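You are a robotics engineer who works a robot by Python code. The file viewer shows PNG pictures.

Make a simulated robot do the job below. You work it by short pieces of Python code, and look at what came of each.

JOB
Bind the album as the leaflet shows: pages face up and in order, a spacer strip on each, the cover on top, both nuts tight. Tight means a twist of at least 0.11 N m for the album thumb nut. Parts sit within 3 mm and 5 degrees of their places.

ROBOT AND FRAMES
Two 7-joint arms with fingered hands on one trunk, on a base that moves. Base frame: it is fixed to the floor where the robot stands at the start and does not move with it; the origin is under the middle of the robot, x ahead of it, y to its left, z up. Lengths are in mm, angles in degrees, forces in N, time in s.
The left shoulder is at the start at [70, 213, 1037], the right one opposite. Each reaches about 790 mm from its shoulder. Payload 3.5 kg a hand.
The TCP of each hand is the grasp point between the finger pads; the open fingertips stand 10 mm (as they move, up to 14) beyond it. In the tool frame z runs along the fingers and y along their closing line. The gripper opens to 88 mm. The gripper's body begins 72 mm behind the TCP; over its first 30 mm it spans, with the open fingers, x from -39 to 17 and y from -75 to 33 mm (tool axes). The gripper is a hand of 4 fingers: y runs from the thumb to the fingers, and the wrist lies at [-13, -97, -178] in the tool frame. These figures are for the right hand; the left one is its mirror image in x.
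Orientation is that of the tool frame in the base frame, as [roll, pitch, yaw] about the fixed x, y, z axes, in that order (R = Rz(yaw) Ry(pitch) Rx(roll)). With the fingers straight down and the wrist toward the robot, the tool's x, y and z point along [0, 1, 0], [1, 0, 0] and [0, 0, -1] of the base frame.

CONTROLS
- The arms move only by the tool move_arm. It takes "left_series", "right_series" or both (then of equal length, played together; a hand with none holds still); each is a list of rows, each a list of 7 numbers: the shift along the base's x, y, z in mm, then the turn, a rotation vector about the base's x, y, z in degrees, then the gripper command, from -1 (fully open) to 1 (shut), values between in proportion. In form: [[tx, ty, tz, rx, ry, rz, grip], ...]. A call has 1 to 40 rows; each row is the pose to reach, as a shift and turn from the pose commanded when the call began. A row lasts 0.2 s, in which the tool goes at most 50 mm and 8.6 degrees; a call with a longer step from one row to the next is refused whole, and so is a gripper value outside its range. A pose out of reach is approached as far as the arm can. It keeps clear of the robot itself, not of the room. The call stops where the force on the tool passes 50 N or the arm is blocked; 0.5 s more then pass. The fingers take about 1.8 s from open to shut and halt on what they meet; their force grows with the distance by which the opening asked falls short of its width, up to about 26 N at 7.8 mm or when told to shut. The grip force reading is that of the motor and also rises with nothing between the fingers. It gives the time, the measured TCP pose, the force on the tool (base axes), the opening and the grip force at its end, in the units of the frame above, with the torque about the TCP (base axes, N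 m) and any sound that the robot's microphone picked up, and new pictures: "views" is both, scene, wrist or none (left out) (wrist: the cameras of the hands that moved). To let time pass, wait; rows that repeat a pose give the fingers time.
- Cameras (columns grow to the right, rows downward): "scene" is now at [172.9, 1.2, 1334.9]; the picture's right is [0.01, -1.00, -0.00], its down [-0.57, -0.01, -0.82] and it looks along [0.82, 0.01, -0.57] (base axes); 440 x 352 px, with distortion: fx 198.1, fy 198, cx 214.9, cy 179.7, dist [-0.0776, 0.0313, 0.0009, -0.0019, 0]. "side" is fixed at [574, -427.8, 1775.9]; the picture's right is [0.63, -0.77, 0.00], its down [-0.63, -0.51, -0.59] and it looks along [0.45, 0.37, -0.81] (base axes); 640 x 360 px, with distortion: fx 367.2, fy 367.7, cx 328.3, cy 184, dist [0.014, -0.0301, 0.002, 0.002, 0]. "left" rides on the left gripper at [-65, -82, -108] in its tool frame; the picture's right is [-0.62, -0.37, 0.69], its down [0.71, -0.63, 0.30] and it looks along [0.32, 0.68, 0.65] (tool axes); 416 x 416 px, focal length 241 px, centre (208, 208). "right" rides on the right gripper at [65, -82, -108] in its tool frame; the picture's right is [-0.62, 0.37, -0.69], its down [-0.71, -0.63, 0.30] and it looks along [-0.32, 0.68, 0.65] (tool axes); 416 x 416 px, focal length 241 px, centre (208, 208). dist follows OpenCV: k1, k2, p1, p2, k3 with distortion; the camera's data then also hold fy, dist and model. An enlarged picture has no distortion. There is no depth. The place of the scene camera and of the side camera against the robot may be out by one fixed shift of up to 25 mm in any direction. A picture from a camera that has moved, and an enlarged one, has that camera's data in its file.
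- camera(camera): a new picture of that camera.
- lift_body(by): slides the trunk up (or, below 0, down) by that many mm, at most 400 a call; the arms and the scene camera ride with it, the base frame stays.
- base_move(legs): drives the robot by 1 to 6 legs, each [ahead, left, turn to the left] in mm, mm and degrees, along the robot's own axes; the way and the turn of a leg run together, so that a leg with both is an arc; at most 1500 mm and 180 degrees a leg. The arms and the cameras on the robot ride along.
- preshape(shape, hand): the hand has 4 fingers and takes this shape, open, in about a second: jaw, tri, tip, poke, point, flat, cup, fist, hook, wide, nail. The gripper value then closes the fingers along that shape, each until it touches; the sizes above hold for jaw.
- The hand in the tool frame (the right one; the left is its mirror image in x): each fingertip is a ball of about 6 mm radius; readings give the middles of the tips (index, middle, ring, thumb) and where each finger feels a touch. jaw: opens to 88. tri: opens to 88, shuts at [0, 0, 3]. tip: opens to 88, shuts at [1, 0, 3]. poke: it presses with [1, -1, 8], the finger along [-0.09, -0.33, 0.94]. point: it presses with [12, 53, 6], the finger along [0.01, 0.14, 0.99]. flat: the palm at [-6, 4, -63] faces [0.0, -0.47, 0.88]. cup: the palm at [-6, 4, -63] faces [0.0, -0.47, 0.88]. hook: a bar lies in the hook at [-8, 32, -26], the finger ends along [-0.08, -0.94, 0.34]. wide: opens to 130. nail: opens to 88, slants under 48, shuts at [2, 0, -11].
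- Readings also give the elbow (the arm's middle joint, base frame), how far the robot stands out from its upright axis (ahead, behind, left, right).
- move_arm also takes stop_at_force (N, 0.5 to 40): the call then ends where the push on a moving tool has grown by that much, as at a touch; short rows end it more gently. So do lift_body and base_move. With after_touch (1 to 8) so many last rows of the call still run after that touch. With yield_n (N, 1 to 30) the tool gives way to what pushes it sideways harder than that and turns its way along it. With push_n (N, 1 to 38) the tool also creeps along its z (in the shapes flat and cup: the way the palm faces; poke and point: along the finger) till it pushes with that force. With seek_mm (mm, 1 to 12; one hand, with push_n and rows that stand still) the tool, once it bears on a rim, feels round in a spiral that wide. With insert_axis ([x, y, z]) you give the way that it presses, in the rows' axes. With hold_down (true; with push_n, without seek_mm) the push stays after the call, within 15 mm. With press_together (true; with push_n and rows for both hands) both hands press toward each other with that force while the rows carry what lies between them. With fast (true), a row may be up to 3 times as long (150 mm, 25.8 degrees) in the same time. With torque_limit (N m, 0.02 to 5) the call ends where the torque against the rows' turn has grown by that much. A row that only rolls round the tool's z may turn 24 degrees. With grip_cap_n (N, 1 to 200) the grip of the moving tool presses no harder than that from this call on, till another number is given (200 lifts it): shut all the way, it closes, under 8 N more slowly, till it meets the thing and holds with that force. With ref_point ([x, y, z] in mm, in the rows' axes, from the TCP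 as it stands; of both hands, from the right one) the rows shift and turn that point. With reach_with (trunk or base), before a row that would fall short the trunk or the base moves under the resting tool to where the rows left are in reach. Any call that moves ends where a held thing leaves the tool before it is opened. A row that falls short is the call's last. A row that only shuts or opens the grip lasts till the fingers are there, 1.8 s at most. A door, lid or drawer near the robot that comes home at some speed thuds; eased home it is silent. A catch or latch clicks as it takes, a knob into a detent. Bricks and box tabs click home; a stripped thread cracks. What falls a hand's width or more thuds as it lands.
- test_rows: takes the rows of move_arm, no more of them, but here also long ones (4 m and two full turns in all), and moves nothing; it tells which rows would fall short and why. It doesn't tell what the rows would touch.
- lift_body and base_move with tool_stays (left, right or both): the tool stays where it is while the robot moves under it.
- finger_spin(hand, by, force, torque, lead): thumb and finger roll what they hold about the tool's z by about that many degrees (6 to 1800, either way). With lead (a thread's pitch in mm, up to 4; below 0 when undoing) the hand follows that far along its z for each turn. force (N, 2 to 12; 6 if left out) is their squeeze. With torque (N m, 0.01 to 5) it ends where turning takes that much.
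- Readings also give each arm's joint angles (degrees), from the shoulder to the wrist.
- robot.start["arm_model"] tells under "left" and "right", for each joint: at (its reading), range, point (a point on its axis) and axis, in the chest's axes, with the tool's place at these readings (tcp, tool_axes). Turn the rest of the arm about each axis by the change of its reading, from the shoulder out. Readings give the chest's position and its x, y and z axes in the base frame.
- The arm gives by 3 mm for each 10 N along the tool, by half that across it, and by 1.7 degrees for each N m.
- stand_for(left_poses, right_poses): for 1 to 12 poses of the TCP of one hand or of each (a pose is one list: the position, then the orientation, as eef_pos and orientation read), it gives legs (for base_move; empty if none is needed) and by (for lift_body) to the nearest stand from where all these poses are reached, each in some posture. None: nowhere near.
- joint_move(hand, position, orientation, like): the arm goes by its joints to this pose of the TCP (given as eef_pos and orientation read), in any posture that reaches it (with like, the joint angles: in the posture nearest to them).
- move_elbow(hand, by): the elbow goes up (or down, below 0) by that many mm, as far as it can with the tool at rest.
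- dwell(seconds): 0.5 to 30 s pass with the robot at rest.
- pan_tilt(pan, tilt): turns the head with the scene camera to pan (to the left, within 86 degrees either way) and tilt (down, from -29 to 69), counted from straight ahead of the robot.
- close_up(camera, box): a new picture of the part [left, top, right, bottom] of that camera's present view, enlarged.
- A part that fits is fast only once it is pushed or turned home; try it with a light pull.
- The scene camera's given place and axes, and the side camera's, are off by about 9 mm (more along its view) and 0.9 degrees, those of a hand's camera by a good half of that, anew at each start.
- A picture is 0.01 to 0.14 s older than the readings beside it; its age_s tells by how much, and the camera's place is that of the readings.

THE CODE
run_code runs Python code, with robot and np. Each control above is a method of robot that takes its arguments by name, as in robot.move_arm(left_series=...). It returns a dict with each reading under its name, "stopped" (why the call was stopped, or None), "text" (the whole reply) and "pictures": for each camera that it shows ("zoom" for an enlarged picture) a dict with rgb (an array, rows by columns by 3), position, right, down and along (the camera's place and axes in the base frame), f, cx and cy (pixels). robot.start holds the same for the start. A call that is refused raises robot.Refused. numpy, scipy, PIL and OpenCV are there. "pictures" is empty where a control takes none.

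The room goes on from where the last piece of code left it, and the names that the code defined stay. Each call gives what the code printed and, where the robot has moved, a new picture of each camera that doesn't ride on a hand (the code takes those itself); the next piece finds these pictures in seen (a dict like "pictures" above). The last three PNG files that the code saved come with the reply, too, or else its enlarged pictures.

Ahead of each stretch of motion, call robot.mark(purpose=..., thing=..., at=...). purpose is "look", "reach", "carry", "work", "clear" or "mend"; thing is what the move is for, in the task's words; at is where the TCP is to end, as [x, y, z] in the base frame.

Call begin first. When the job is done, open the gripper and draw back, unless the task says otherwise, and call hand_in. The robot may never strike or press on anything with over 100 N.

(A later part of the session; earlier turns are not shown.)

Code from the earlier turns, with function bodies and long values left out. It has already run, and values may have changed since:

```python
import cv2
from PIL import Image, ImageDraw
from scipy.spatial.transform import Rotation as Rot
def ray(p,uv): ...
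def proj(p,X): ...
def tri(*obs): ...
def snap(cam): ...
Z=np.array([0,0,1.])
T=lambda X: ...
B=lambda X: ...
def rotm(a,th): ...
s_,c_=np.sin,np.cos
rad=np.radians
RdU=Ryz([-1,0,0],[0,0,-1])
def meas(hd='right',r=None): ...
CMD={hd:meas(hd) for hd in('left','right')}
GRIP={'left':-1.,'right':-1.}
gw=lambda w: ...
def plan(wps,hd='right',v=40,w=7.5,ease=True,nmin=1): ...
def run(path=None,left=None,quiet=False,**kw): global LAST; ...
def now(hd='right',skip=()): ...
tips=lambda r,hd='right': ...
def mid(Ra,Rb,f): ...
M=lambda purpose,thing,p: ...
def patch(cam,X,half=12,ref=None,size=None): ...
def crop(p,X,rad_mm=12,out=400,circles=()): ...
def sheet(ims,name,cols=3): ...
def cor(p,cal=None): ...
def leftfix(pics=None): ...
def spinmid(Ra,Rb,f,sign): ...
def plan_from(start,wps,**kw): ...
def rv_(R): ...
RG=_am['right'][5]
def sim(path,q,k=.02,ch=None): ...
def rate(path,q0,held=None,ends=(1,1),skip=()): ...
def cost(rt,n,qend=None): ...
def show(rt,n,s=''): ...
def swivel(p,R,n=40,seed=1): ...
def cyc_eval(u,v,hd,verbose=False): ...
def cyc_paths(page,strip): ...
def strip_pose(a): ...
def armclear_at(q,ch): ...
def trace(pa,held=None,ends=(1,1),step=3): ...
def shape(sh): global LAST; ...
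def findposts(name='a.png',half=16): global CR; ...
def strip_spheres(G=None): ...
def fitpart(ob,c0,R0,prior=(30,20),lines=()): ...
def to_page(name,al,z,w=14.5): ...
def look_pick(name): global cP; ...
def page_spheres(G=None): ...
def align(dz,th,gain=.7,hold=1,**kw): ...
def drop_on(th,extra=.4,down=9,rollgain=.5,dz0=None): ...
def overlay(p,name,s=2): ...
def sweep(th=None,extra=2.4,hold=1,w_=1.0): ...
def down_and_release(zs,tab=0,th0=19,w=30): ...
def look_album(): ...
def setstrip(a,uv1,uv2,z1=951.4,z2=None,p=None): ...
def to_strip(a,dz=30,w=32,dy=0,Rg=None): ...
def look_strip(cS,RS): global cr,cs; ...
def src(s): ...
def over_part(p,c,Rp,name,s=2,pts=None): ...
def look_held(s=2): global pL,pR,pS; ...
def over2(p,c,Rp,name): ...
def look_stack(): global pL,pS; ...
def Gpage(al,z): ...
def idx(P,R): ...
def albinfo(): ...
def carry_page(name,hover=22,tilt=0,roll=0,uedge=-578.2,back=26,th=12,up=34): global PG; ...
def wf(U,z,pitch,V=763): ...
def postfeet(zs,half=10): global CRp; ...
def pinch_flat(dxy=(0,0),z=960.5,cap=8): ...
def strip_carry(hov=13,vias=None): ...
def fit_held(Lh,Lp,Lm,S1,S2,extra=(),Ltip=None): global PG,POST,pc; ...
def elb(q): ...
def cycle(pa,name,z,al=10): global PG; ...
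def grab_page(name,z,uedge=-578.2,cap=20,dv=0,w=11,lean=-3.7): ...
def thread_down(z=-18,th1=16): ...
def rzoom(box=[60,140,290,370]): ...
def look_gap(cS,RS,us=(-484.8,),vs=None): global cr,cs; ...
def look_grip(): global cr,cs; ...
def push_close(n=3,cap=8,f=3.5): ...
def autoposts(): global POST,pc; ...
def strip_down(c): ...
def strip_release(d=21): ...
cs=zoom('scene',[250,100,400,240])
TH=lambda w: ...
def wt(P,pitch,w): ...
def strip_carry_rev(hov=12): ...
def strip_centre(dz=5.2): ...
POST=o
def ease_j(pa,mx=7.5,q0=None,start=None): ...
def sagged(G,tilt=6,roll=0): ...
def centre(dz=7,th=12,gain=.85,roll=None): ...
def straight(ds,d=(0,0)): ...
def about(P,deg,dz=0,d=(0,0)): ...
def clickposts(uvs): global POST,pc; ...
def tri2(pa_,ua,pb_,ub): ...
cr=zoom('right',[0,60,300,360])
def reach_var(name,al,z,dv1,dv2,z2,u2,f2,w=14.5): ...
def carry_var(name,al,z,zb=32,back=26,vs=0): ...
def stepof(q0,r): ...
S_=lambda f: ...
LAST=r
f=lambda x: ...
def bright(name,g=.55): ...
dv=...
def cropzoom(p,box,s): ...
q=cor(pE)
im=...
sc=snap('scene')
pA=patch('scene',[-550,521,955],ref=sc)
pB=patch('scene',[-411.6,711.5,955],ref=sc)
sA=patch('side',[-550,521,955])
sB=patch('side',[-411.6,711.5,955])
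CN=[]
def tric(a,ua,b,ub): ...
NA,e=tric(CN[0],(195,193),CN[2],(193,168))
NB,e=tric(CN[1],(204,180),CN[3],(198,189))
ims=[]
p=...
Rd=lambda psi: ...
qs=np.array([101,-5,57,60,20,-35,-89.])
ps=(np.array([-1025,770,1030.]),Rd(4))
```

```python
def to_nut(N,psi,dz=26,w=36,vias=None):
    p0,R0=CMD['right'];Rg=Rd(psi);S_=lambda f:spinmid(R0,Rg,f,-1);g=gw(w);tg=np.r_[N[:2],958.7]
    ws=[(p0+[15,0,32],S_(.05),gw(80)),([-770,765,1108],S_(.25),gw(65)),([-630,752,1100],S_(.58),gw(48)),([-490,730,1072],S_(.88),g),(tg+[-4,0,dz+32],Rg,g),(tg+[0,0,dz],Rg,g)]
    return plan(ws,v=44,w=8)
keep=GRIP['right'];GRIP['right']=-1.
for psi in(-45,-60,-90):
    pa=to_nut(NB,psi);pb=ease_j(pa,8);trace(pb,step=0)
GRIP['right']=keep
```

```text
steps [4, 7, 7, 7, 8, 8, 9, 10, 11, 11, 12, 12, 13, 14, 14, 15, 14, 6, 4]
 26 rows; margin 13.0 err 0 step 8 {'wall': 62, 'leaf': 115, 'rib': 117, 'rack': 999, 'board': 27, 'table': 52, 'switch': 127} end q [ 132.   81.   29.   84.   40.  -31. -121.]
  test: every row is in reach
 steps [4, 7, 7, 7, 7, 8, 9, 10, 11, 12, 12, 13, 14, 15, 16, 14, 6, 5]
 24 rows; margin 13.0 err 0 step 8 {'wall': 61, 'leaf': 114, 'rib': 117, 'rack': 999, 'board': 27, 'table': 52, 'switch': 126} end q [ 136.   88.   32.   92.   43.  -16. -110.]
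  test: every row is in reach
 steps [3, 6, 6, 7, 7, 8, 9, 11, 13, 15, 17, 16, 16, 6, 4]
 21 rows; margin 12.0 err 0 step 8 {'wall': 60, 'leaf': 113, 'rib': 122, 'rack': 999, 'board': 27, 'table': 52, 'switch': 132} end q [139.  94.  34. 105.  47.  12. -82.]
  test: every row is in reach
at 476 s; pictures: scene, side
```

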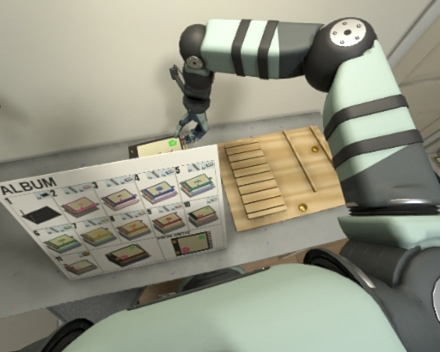

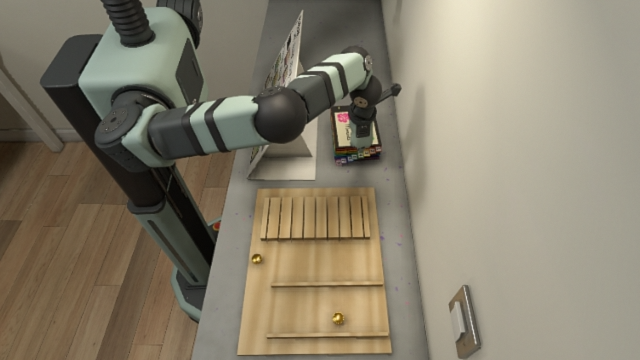

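```python
M('reach','thumb nut',np.r_[NB[:2],958.7]);r=shape('tip');pa=to_nut(NB,-45,dz=30,w=36);pb=ease_j(pa,8);r=run(pb,grip_cap_n=8);now();print(r['right_fingertips'])
def look_nut(N,box=[60,110,320,370]):
    global cr,cs
    cr=rzoom(box);cs=patch('scene',N,ref=snap('scene'))
    for p,name in((cr,'a.png'),(cs,'b.png')):
        im=cv2.resize(np.array(p['rgb']),None,fx=2,fy=2,interpolation=cv2.INTER_CUBIC);q=cor(p)
        for t in np.linspace(0,2*np.pi,24,endpoint=False):
            uv=(proj(q,B(N+12.2*np.array([c_(t),s_(t),0])))[0]+.5)*2-.5;cv2.circle(im,(int(uv[0]),int(uv[1])),1,(0,255,255),-1)
        for X in tips(LAST)[[0,3]]:
            uv=(proj(q,X)[0]+.5)*2-.5;cv2.circle(im,(int(uv[0]),int(uv[1])),int(12*q['f']/((X-q['position'])@q['along'])),(255,255,0),1)
        Image.fromarray(im).save(name)
    print([T(x).round(1) for x in tips(LAST)[[0,3]]])
look_nut(NB)
```

```text
tip 80.9 [[0.4, 49.1, 2.0], [-6.7, -2.9, -38.1], [-21.4, -6.6, -46.2], [-0.2, -48.4, 0.6]]
 steps [4, 7, 7, 7, 8, 8, 9, 10, 11, 11, 12, 12, 13, 13, 14, 16, 15, 6, 4]
t=482.9 stop=None p=[-412.83  711.44  985.5 ] dp=[-0.73 -0.19 -3.2 ] dR=[-0.21 -0.21  0.  ] F=[0.47 1.17 1.  ] w=35.8 gf=0.1 q=[ 135.   80.   26.   86.   39.  -30. -120.] elb=[-365.  403. 1296.] chestz=1266.5
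  clear hand {'wall': 141, 'leaf': 385, 'rib': 358, 'rack': 999, 'board': 12, 'table': 37, 'switch': 152} arm {'wall': 205, 'leaf': 248, 'rib': 243, 'rack': 999, 'board': 158, 'table': 183, 'switch': 188}
[[0.1, 24.6, 3.4], [-7.0, -3.2, -38.8], [-21.4, -6.6, -46.2], [0.0, -24.5, 2.3]]
[array([-430.3,  728.8,  982. ]), array([-395.5,  694.1,  983.3])]
at 483 s; pictures: scene, side, a.png, b.png
```

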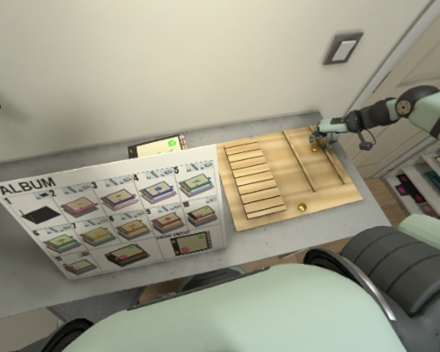

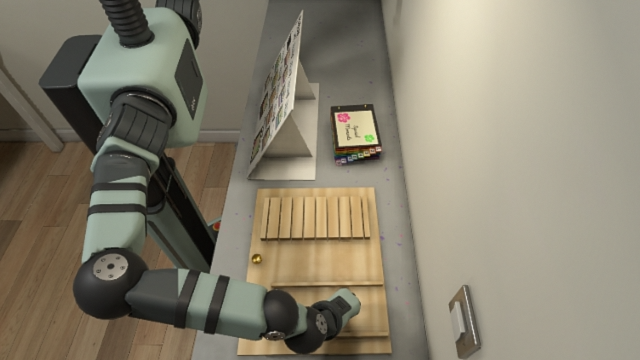

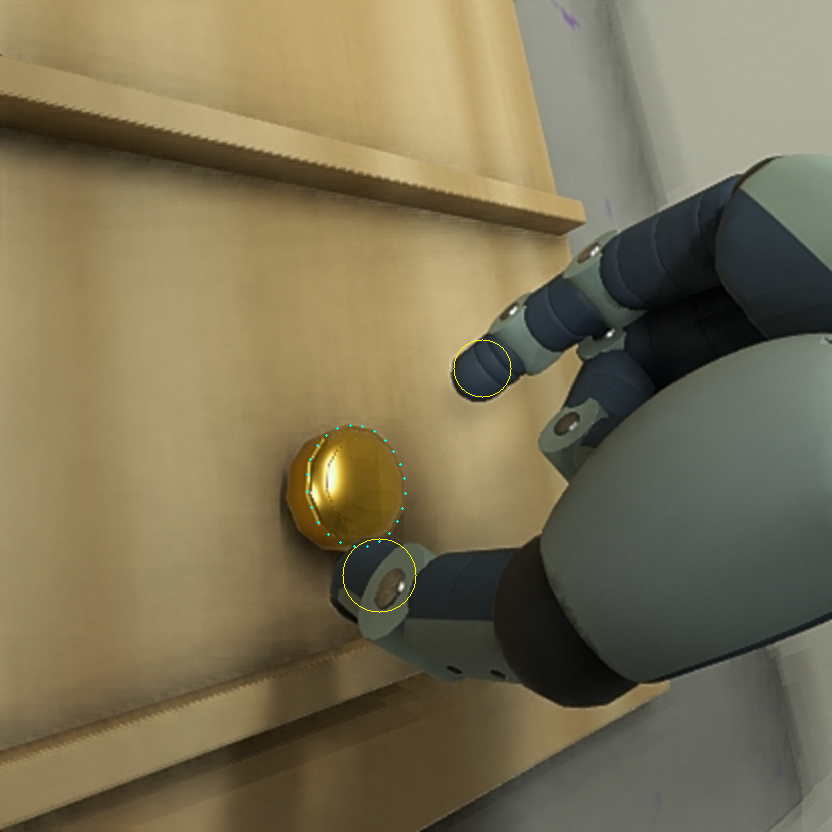

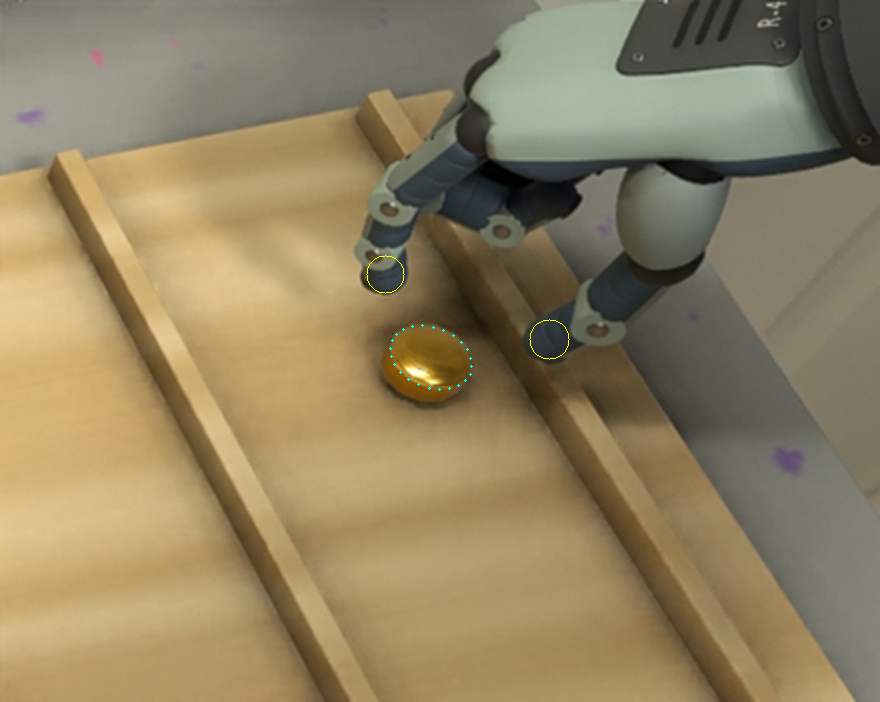

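```python
p0,R0=CMD['right'];g=GRIP['right'];d=np.array([.7,.2,0])
r=run([(p0+d*.5-[0,0,8],R0,g),(p0+d-[0,0,17],R0,g),(p0+d-[0,0,23],R0,g),(p0+d-[0,0,26.5],R0,g)]);look_nut(NB)
```

```text
t=484.1 stop=None p=[-411.64  712.54  960.  ] dp=[-0.24  0.7  -2.2 ] dR=[-0.21 -0.21  0.  ] F=[-0.09  1.13  0.2 ] w=35.8 gf=0.0 q=[ 129.   79.   25.   84.   32.  -30. -118.] elb=[-367.  409. 1289.] chestz=1266.5
[array([-429.1,  729.8,  956.5]), array([-394.3,  695.2,  957.8])]
at 484 s; pictures: scene, side, a.png, b.png
```

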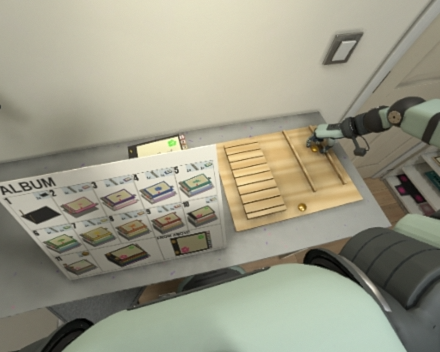

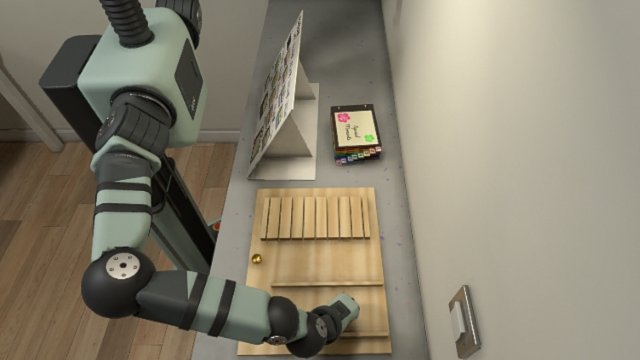

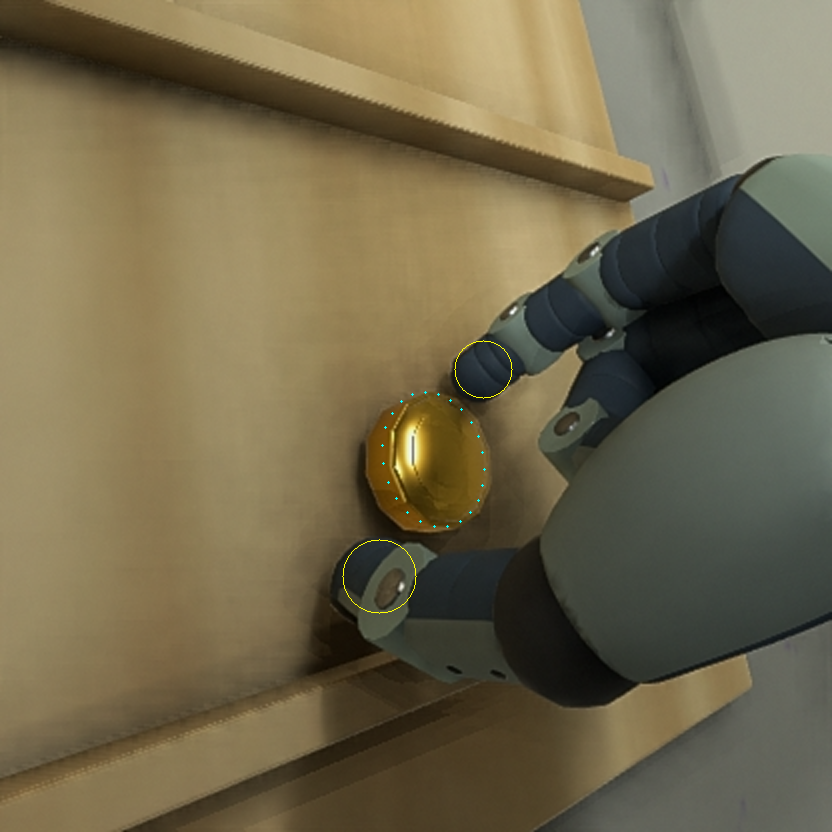

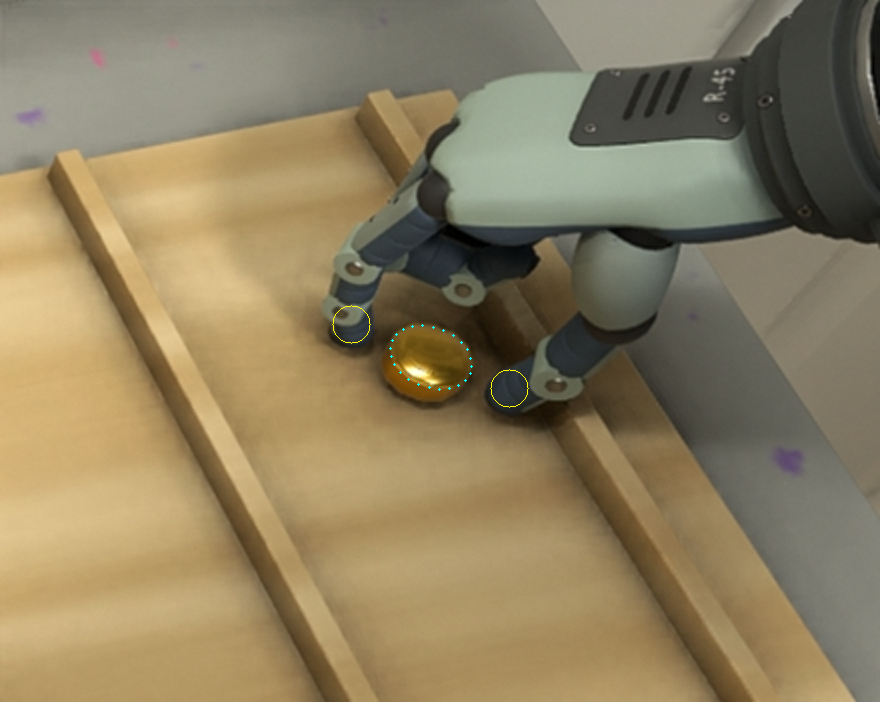

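```python
r=run([CMD['right']+(1.,)],grip_cap_n=8);print(r['right_fingertips'])
if r['right_finger_force']>4 and sum(t is not None for t in r['right_touch'])>=2:
    M('carry','thumb nut',POST[1]+[0,0,8]);p0,R0=CMD['right'];r=run([(p0+[0,0,x],R0,1.) for x in(4,13,24)]);print(r['right_fingertips'])
pm,Rm=meas();look_nut(pm+Rm@[0,0,.8],[100,160,290,350])
```

```text
t=485.6 stop=None p=[-411.13  712.37  960.2 ] dp=[ 0.27  0.53 -2.  ] dR=[-0.21 -0.21 -0.1 ] F=[-0.28 -0.02 -0.4 ] w=18.7 gf=4.1 q=[ 129.   79.   25.   84.   32.  -30. -118.] elb=[-369.  407. 1290.] chestz=1266.5
   left_mean force [-0.07, 0.02, -0.13]
   right_mean force [0.48, 0.0, 0.03]
   right_touch [[1.1, 10.8, 3.1], None, None, [-1.4, -14.1, 1.6]]
[[0.4, 14.0, 3.0], [-7.2, -2.6, -43.8], [-20.6, -5.8, -49.5], [0.2, -18.3, 2.8]]
t=486.6 stop=None p=[-412.76  710.6   983.2 ] dp=[-1.35 -1.24 -3.  ] dR=[-0.14 -0.28 -0.1 ] F=[-0.49 -0.11 -0.4 ] w=17.7 gf=3.2 q=[ 136.   81.   25.   86.   39.  -30. -120.] elb=[-367.  397. 1293.] chestz=1266.5
   right_touch [[0.9, 11.1, 3.6], None, None, [-0.9, -14.0, 3.1]]
[[0.5, 14.0, 4.0], [-7.5, -3.2, -46.6], [-21.2, -5.1, -51.6], [0.0, -18.2, 3.1]]
[array([-423. ,  720.2,  979.1]), array([-399.9,  697.7,  980.2])]
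at 487 s; pictures: scene, side, a.png, b.png
```

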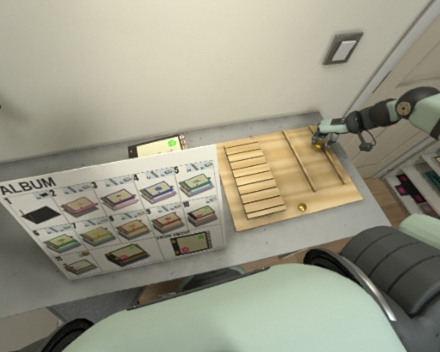

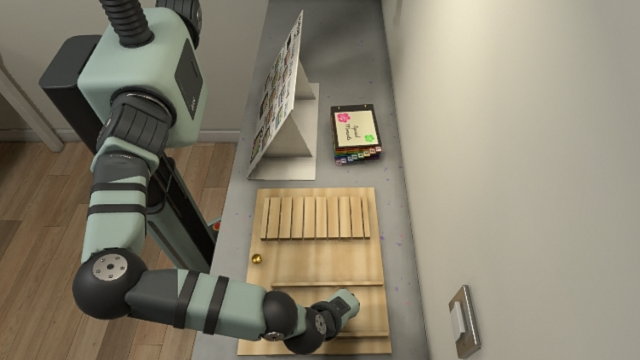

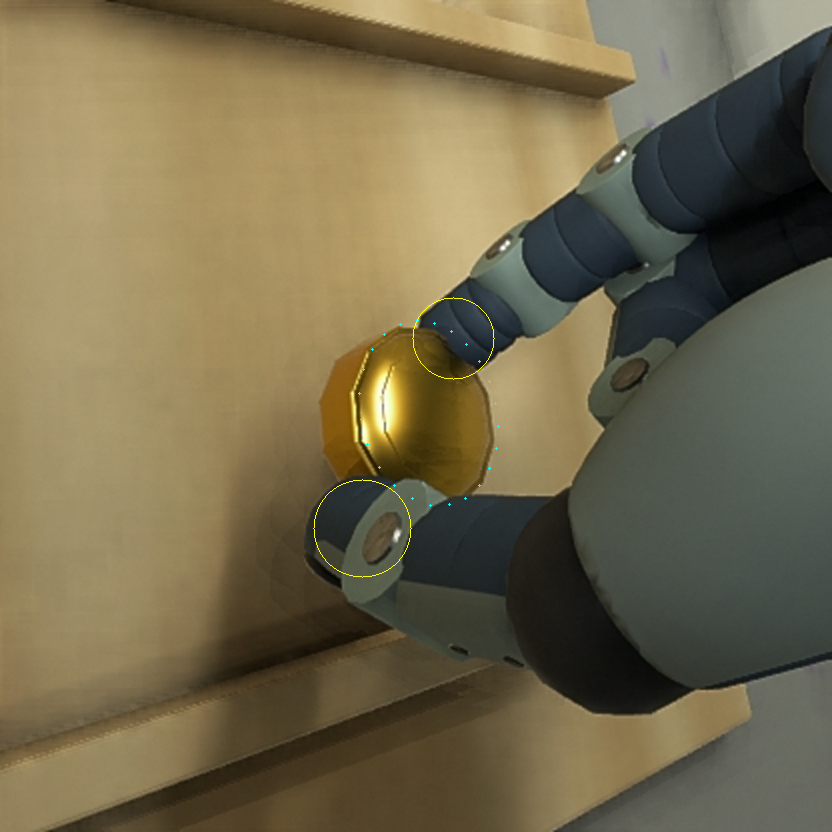

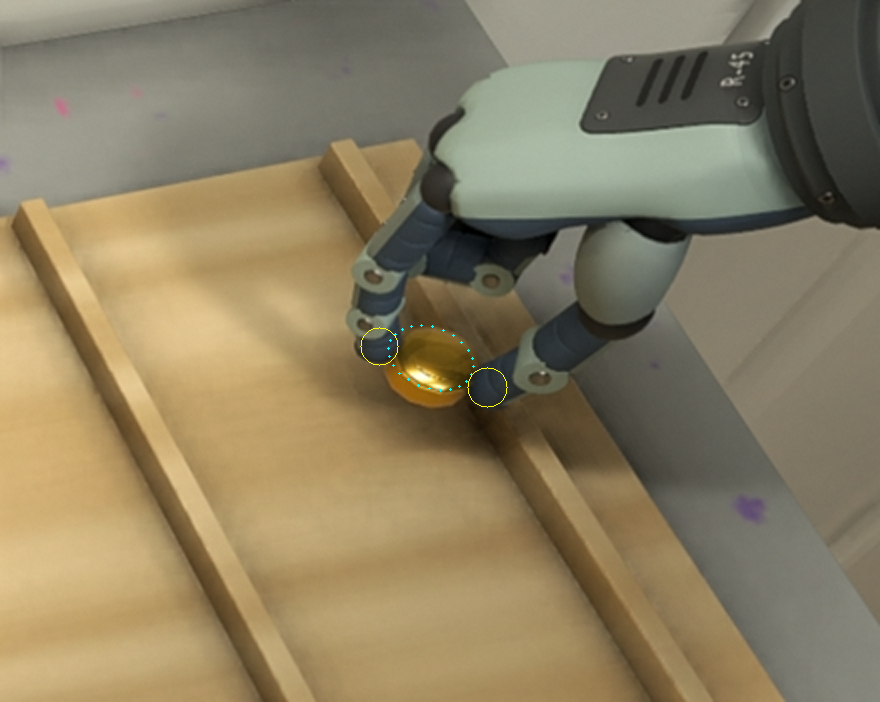

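```python
NT=np.array([.3,-1.6,1.0])
def nut_carry(i,psi,hov=7,vias=None):
    p0,R0=CMD['right'];Re=Rd(psi);top=POST[i]+[0,0,hov+10];pe=top-Re@NT;f=lambda x:mid(R0,Re,x)
    ws=[(p0+[-4,2,30],f(.03))]+[(np.array(p,float),f(x)) for p,x in vias]+[(pe+[24,-2,24],Re),(pe,Re)]
    pa=plan(ws,v=42,w=8);pb=ease_j(pa,8);trace(pb);return pb
pb=nut_carry(1,-22,vias=[([-520,740,1062],.2),([-700,778,1076],.55),([-880,800,1074],.9)])
```

```text
steps [4, 3, 7, 7, 6, 5, 6, 6, 6, 6, 6, 6, 7, 7, 7, 8, 6, 3]
 18 rows; margin 14.0 err 0 step 8 {'wall': 61, 'leaf': 49, 'rib': 82, 'rack': 999, 'board': 60, 'table': 85, 'switch': 130} end q [104.  -9.  54.  57.  23. -23. -67.]
    [-414.  713. 1008.] [ 139.   80.   26.   85.   43.  -31. -120.]
    [-515.  739. 1061.] [ 139.   72.   33.   98.   42.  -26. -104.]
    [-634.  766. 1074.] [130.  56.  41. 103.  32. -21. -89.]
    [-754.  786. 1076.] [122.  38.  49. 100.  27. -17. -78.]
    [-876.  800. 1074.] [116.  19.  54.  88.  25. -18. -72.]
    [-996.  808. 1055.] [109.  -2.  56.  66.  25. -22. -67.]
  test: every row is in reach
at 487 s; pictures: scene, side
```

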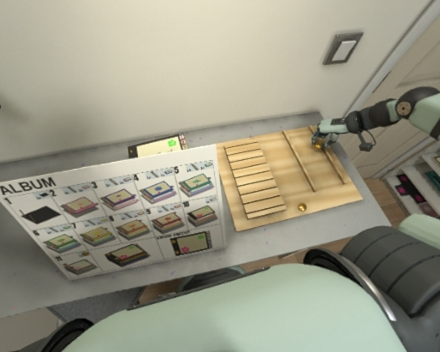

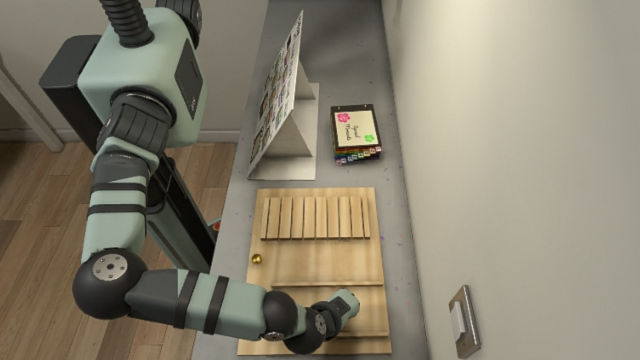

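```python
autoposts();r=run(pb);now()
def look_nut3(N=None,i=None,rad_mm=22):
    global PN,CN
    pm,Rm=meas();N=pm+Rm@NT if N is None else N
    pl=patch('left',N);pl['fix']=leftfix();PN=[pl,patch('side',N),rzoom([120,180,270,330])]
    circ=[(N,Z,12.2,(0,255,255))]+([(POST[i],Z,1.5,(255,0,255)),(np.r_[POST[i,:2],1002],Z,3.4,(0,255,0))] if i is not None else [])
    CN=[crop(p,N-[0,0,6],rad_mm,600,circ) for p in PN]
    for c_,n in zip(CN,('a.png','b.png','c.png')): Image.fromarray(c_[0]).save(n);bright(n,.75)
look_nut3(i=1)
```

```text
posts moved [[-0.0, -0.1, 0.0], [0.0, -0.1, 0.0]] d 80.4
t=491.4 stop=None p=[-1029.22   810.56  1028.1 ] dp=[-2.68 -0.31 -0.3 ] dR=[ 0.15 -0.17  0.1 ] F=[-0.13 -0.15 -0.1 ] w=17.7 gf=3.4 q=[104.  -8.  57.  59.  25. -21. -69.] elb=[-725.  609. 1322.] chestz=1268.2
   right_touch [[1.6, 11.4, 4.2], None, None, [-0.3, -13.0, 3.0]]
  clear hand {'wall': 62, 'leaf': 83, 'rib': 77, 'rack': 999, 'board': 243, 'table': 80, 'switch': 520} arm {'wall': 88, 'leaf': 39, 'rib': 105, 'rack': 999, 'board': 250, 'table': 226, 'switch': 385}
at 491 s; pictures: scene, side, a.png, b.png, c.png
```

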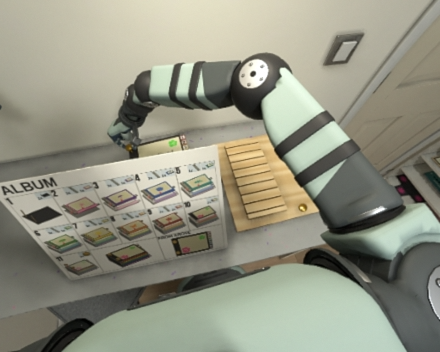

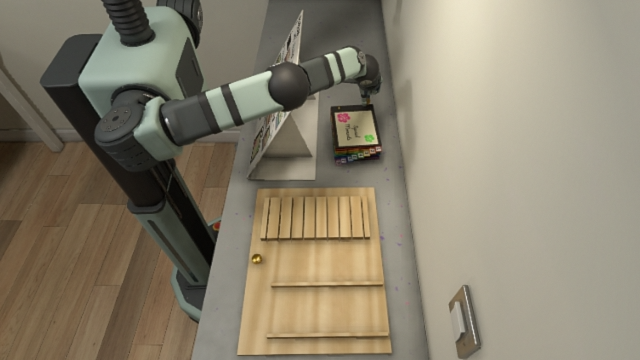

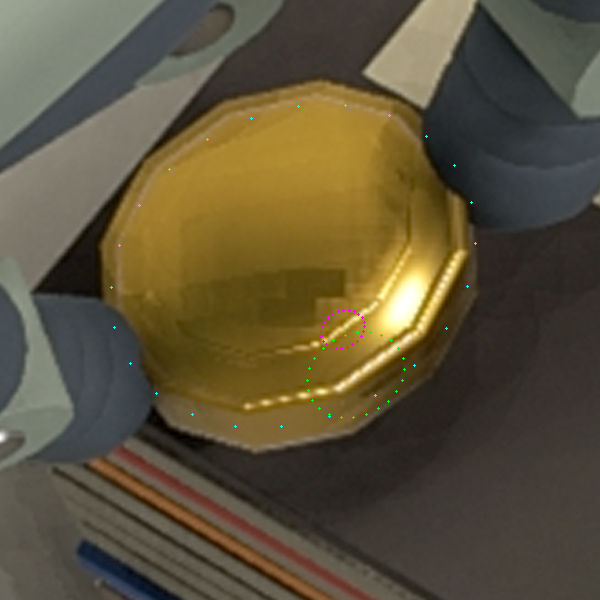

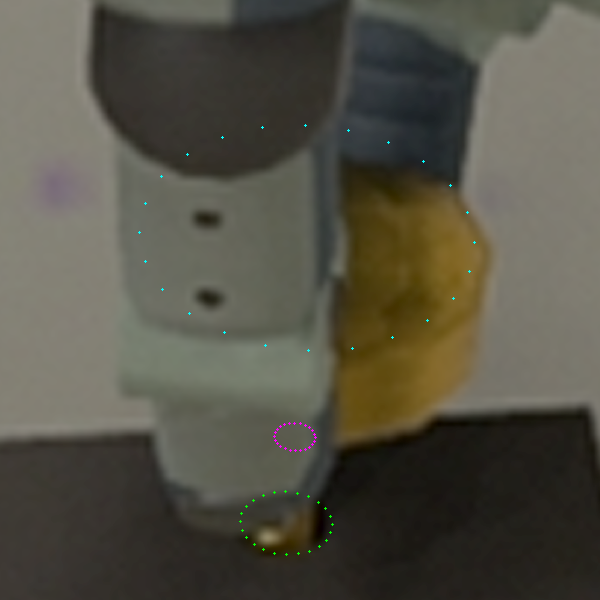

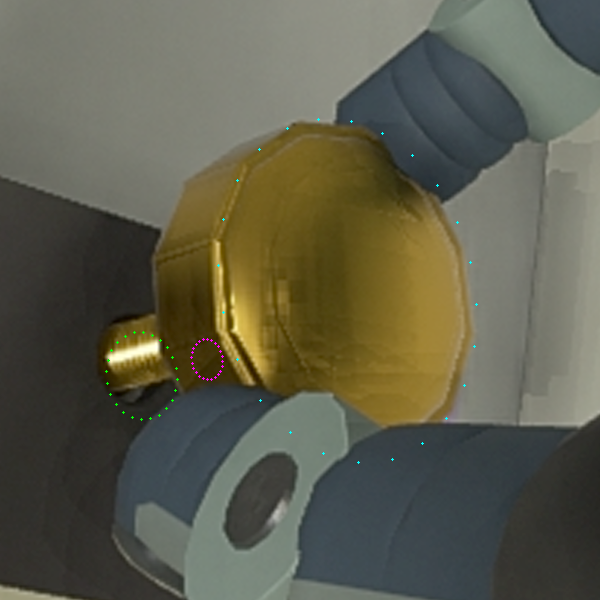

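```python
from scipy.optimize import least_squares
NUTG=dict(R=12.3,h=7.0)
def nutverts(x):
    Rn=Rot.from_rotvec([x[3],x[4],0]).as_matrix();t=x[5]+np.arange(12)*np.pi/6
    P=np.c_[x[6]*np.cos(t),x[6]*np.sin(t),np.zeros(12)];return x[:3]+P@Rn.T,x[:3]+(P-[0,0,x[7]])@Rn.T,Rn[:,2]
def rayT(k,uv):
    p,u=CN[k][1](*uv);o,d=ray(cor(p),u);o=T(o);return o,(T(B(o)+d*100)-o)/100
def fitnut(top,low,i,ties=(),N0=None,free=False,draw=True):
    """top/low: {cam:[clicks]}; ties: (cam,click,table point) for the right camera's shift"""
    pm,Rm=meas();N0=pm+Rm@NT if N0 is None else N0
    ob=[(k,rayT(k,u),0) for k in top for u in top[k]]+[(k,rayT(k,u),1) for k in low for u in low[k]];ti=[(k,rayT(k,u),np.array(X,float)) for k,u,X in ties]
    def res(x):
        V=nutverts(x);o_=[]
        for k,(o,d),l in ob:
            o=o+(x[8:11] if k==2 else 0);e=V[l]-o;e=e-np.outer(e@d,d);o_+=list(e[np.argmin((e**2).sum(1))]*(.6 if k==1 else 1))
        for k,(o,d),X in ti:
            e=X-(o+(x[8:11] if k==2 else 0));o_+=list(1.5*(e-(e@d)*d))
        w=.1 if free else 5
        return np.r_[o_,x[8:11]*.12,(x[:3]-N0)*.02,(x[6]-NUTG['R'])*w,(x[7]-NUTG['h'])*w,x[3:5]*.5]
    best=min((least_squares(res,np.r_[N0+dd,0,0,ph,NUTG['R'],NUTG['h'],0,0,0]) for ph in np.linspace(0,np.pi/6,5,endpoint=False) for dd in([0,0,0],[1,1,0],[0,0,-1.5])),key=lambda s:s.cost);x=best.x
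    V0,V1,n=nutverts(x);base=x[:3]-n*9.3
    print(f' rms {np.sqrt(2*best.cost/len(ob)):.2f} top-post',(x[:3]-POST[i]).round(2),'base-post',(base-POST[i]).round(2),'axis lean U,V deg',np.degrees(n[:2]).round(1),'phase',np.degrees(x[5]).round(1)%30,'R,h',x[6:8].round(2),'cam shift',x[8:11].round(1))
    if draw:
        for k,name in enumerate(('a.png','b.png','c.png')):
            im=(255*(CN[k][0]/255.)**.75).astype(np.uint8).copy();p,u0=CN[k][1](0,0);u1=CN[k][1](100,100)[1];s=100/(u1[0]-u0[0])
            for V,col in((V0,(0,255,255)),(V1,(255,0,255)),([POST[i]],(255,255,255))):
                for X in V:
                    uv=(proj(cor(p),B(X-(x[8:11] if k==2 else 0)))[0]-u0)*s;cv2.drawMarker(im,(int(uv[0]),int(uv[1])),col,cv2.MARKER_CROSS,8,1)
            Image.fromarray(im).save(name)
    return x,base,n
x,base,n=fitnut({0:[(101,255),(140,163),(222,100),(322,81),(470,255),(425,340),(343,397),(247,415)],1:[(492,262),(475,205)],2:[(298,124),(243,162),(213,240),(218,330),(472,330),(466,255),(368,128)]},
 {0:[(476,290),(435,375),(352,432),(257,451),(170,425)],1:[(475,370),(425,428)],2:[(185,183),(154,262),(160,348)]},1,ties=[(2,(128,357),np.r_[POST[1,:2],1002.])],free=True)
```

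```text
rms 0.33 top-post [-1.81  1.59 15.38] base-post [-1.65  1.59  6.08] axis lean U,V deg [-0.9 -0. ] phase 2.2 R,h [12.58  6.49] cam shift [ 0.9  1.5 -0.3]
at 491 s; pictures: a.png, b.png, c.png
```

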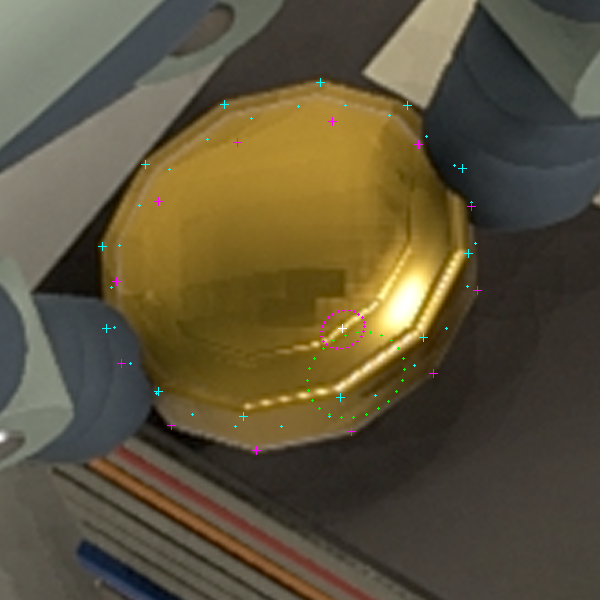

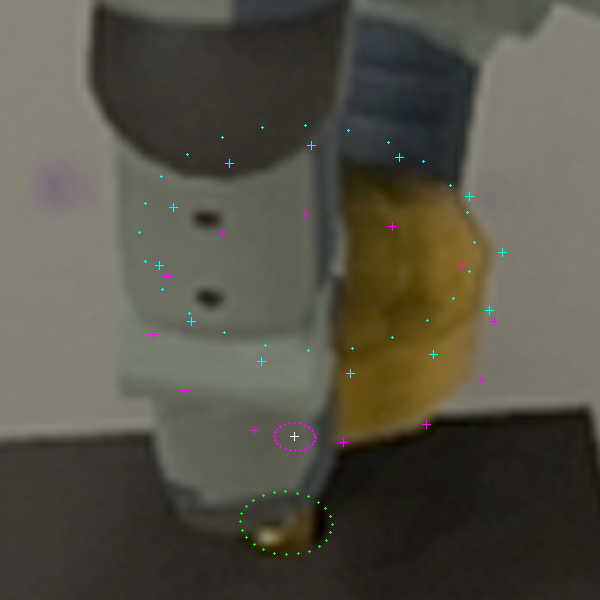

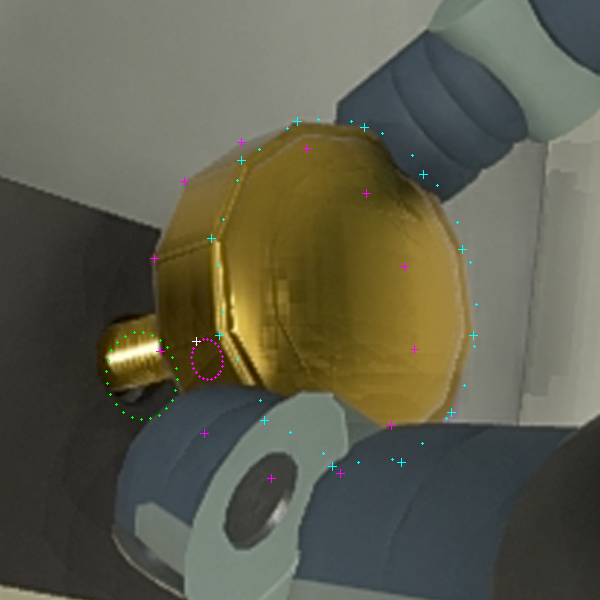

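```python
NUTG=dict(R=12.55,h=6.5);camsh=x[8:11].copy()
pz=patch('right',np.r_[POST[0,:2],1006]-camsh,ref=robot.camera(camera='right')['pictures']['right'])
q=cor(pz);Xp=np.r_[POST[0,:2],1006]-camsh;dv=T(q['position'])-Xp;dv[2]=0;dv/=np.linalg.norm(dv)
im,_=crop(pz,Xp,7,600);Image.fromarray(im).save('d.png');print(proj(q,B(Xp)))
pm,Rm=meas();NT=Rm.T@(x[:3]-pm);print(NT)
d=POST[1]+[0,0,1.8]-base;p0,R0=CMD['right'];r=run([(p0+d*[.6,.6,.4],R0,1.),(p0+d,R0,1.),(p0+d,R0,1.)]);look_nut3(i=1);Image.open('d.png').save('b.png')
```

```text
Traceback (most recent call last):
  File "code331", line 2, in <module>
    pz=patch('right',np.r_[POST[0,:2],1006]-camsh,ref=robot.camera(camera='right')['pictures']['right'])
  File "code32", line 4, in patch
    p=cor(ref or VIEW[cam]);uv=proj(p,B(X))[0];Hh,Ww=(ref or VIEW[cam])['rgb'].shape[:2]
  File "code42", line 5, in cor
    q=_cor(p,cal)
  File "code22", line 8, in cor
    c=cal[p['cam']]
          ~^^^^^^^
KeyError: 'cam'
at 491 s; pictures: none, as the robot has not moved
```

```python
NUTG=dict(R=12.55,h=6.5);camsh=x[8:11].copy();pm,Rm=meas();NT=Rm.T@(x[:3]-pm);print(NT)
ims=[];sr=snap('right')
for i in(0,1):
    Xp=np.r_[POST[i,:2],1006]-camsh;pz=patch('right',Xp,ref=sr);q=cor(pz);dv=T(q['position'])-Xp;dv[2]=0;dv/=np.linalg.norm(dv)
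    im,back=crop(pz,Xp,7,600);u0=np.array(back(0,0)[1]);s=100/(back(100,100)[1][0]-u0[0]);im=im.copy()
    for z in np.arange(-4,5):
        uv=(proj(q,B(Xp+dv*2.5+[0,0,z]))[0]-u0)*s;cv2.circle(im,(int(uv[0]),int(uv[1])),2,(0,255,255),-1)
    ims.append(im)
Image.fromarray(np.hstack(ims)).save('a.png')
```

```text
[-1.73 -1.76  2.33]
at 491 s; pictures: a.png
```

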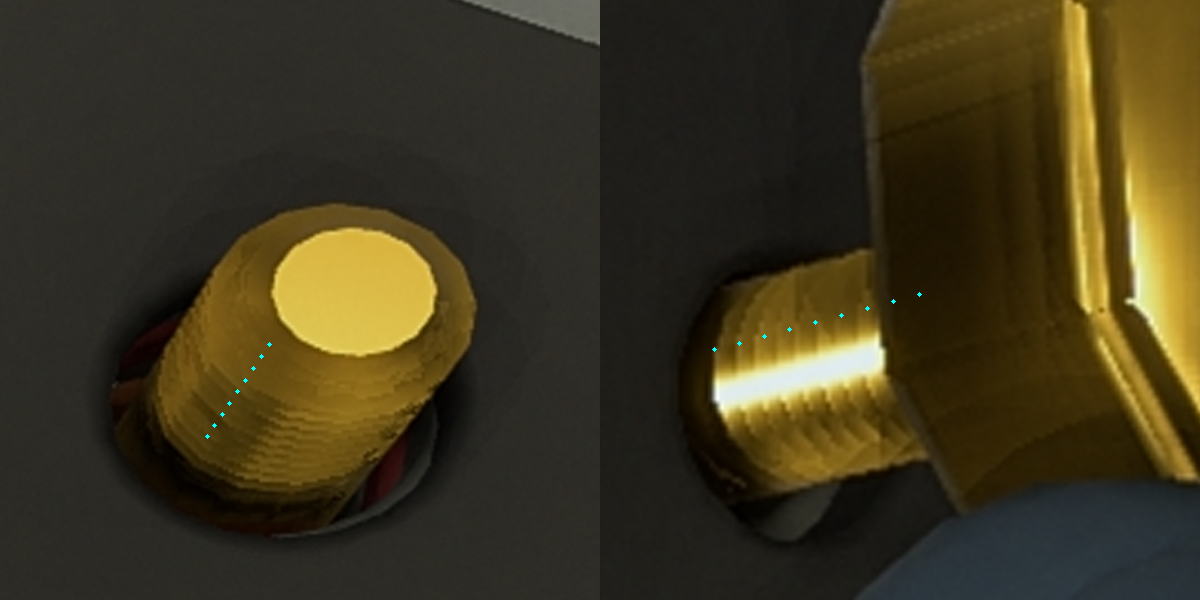

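```python
d=POST[1]+[0,0,2]-base;p0,R0=CMD['right'];r=run([(p0+d*[.7,.7,.4],R0,1.),(p0+d,R0,1.)]);look_nut3(i=1)
```

```text
t=492.1 stop=None p=[-1025.     810.14  1021.5 ] dp=[-0.11  0.86 -2.82] dR=[ 0.15 -0.17  0.1 ] F=[ 0.19 -0.55 -0.9 ] w=17.7 gf=3.6 q=[103.  -8.  56.  60.  25. -20. -69.] elb=[-723.  611. 1319.] chestz=1268.2
   right_touch [[0.5, 10.9, 4.1], None, None, [0.0, -12.7, 3.1]]
at 492 s; pictures: scene, side, a.png, b.png, c.png
```

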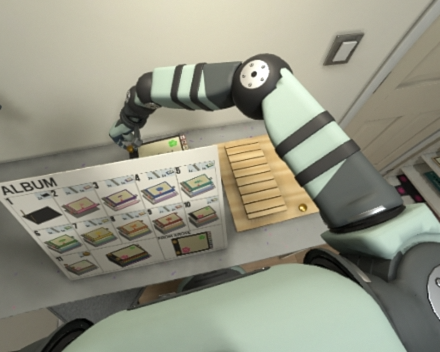

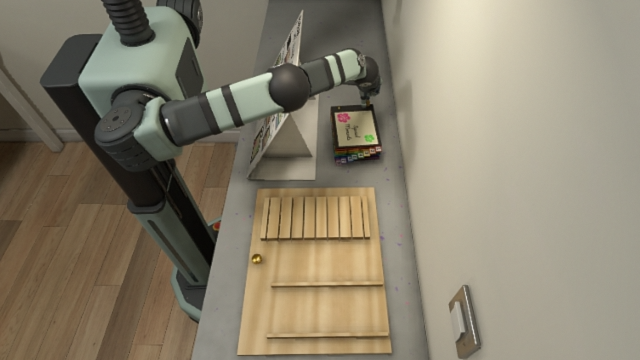

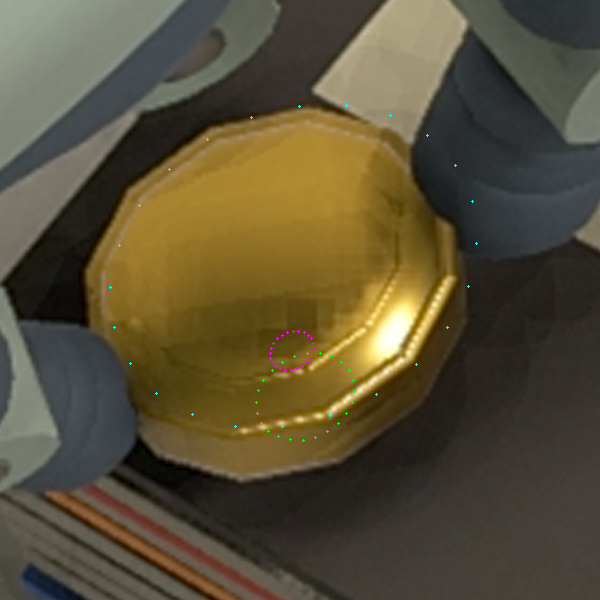

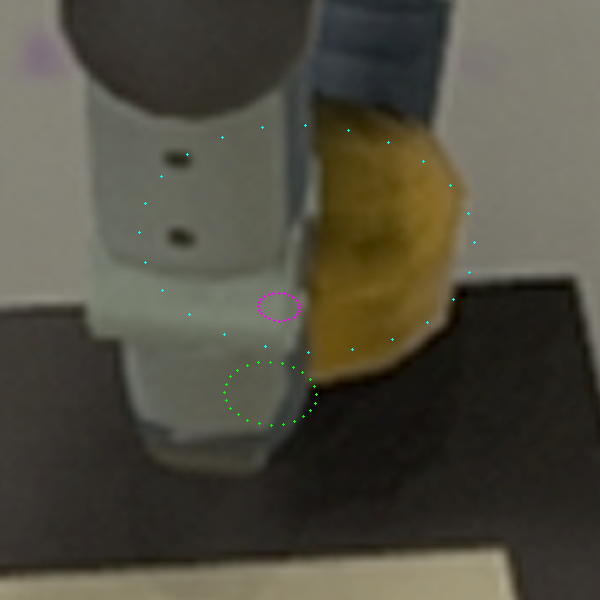

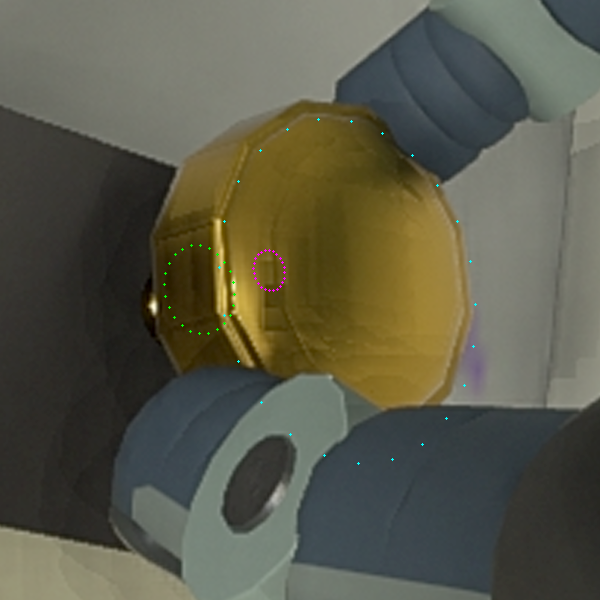

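```python
x,base,n=fitnut({0:[(85,278),(126,188),(207,126),(305,108),(459,279),(413,363),(331,419),(236,438)],1:[(468,200),(450,143)],2:[(300,101),(245,139),(214,218),(219,309),(473,308),(467,233),(369,106)]},
 {0:[(467,315),(426,400),(343,460),(244,480),(155,453)],1:[(450,318),(398,366)],2:[(184,161),(153,240),(159,327)]},1)
```

```text
rms 0.30 top-post [ 0.61  1.06 10.64] base-post [0.66 1.   1.34] axis lean U,V deg [-0.3  0.4] phase 2.6000000000000014 R,h [12.57  6.51] cam shift [-0.7  0.6  1.7]
at 492 s; pictures: a.png, b.png, c.png
```

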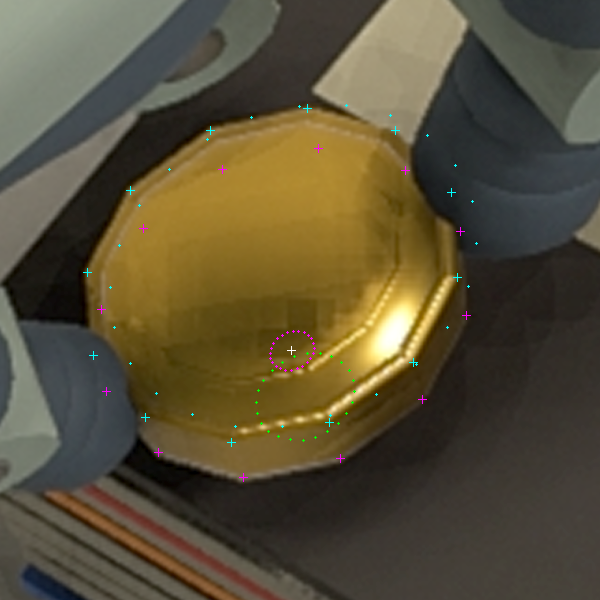

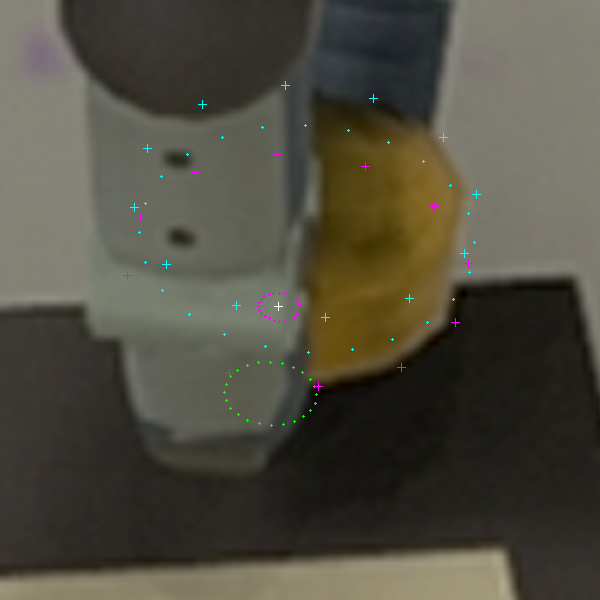

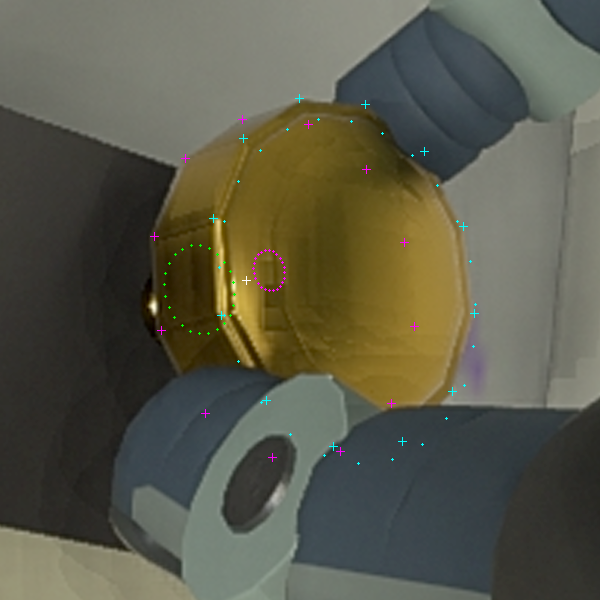

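```python
pm,Rm=meas();NT=Rm.T@(x[:3]-pm);p0,R0=CMD['right'];d=np.array([-.6,-.9,0]);zc0=p0[2]
r=run([(p0+d*.8,R0,1.)]+[(p0+d-[0,0,z],R0,1.) for x_,z in enumerate(np.arange(.3,9.5,1.1))],stop_at_force=1.6);print(r['stopped']);look_nut3(i=1)
```

```text
t=494.1 stop=stopped in row 7 (right hand): the force on the tool changed by as much as was asked; the commanded pose now lies on the row's line, as far along as the tool got p=[-1026.62   809.15  1018.1 ] dp=[0. 0. 0.] dR=[0. 0. 0.] F=[-0.54  1.37 -1.3 ] w=17.8 gf=3.7 q=[103.  -8.  56.  60.  25. -20. -69.] elb=[-724.  608. 1317.] chestz=1268.7
   right_touch [[0.9, 10.6, 4.4], None, None, [-1.3, -12.7, 3.1]]
stopped in row 7 (right hand): the force on the tool changed by as much as was asked; the commanded pose now lies on the row's line, as far along as the tool got
at 494 s; pictures: scene, side, a.png, b.png, c.png
```

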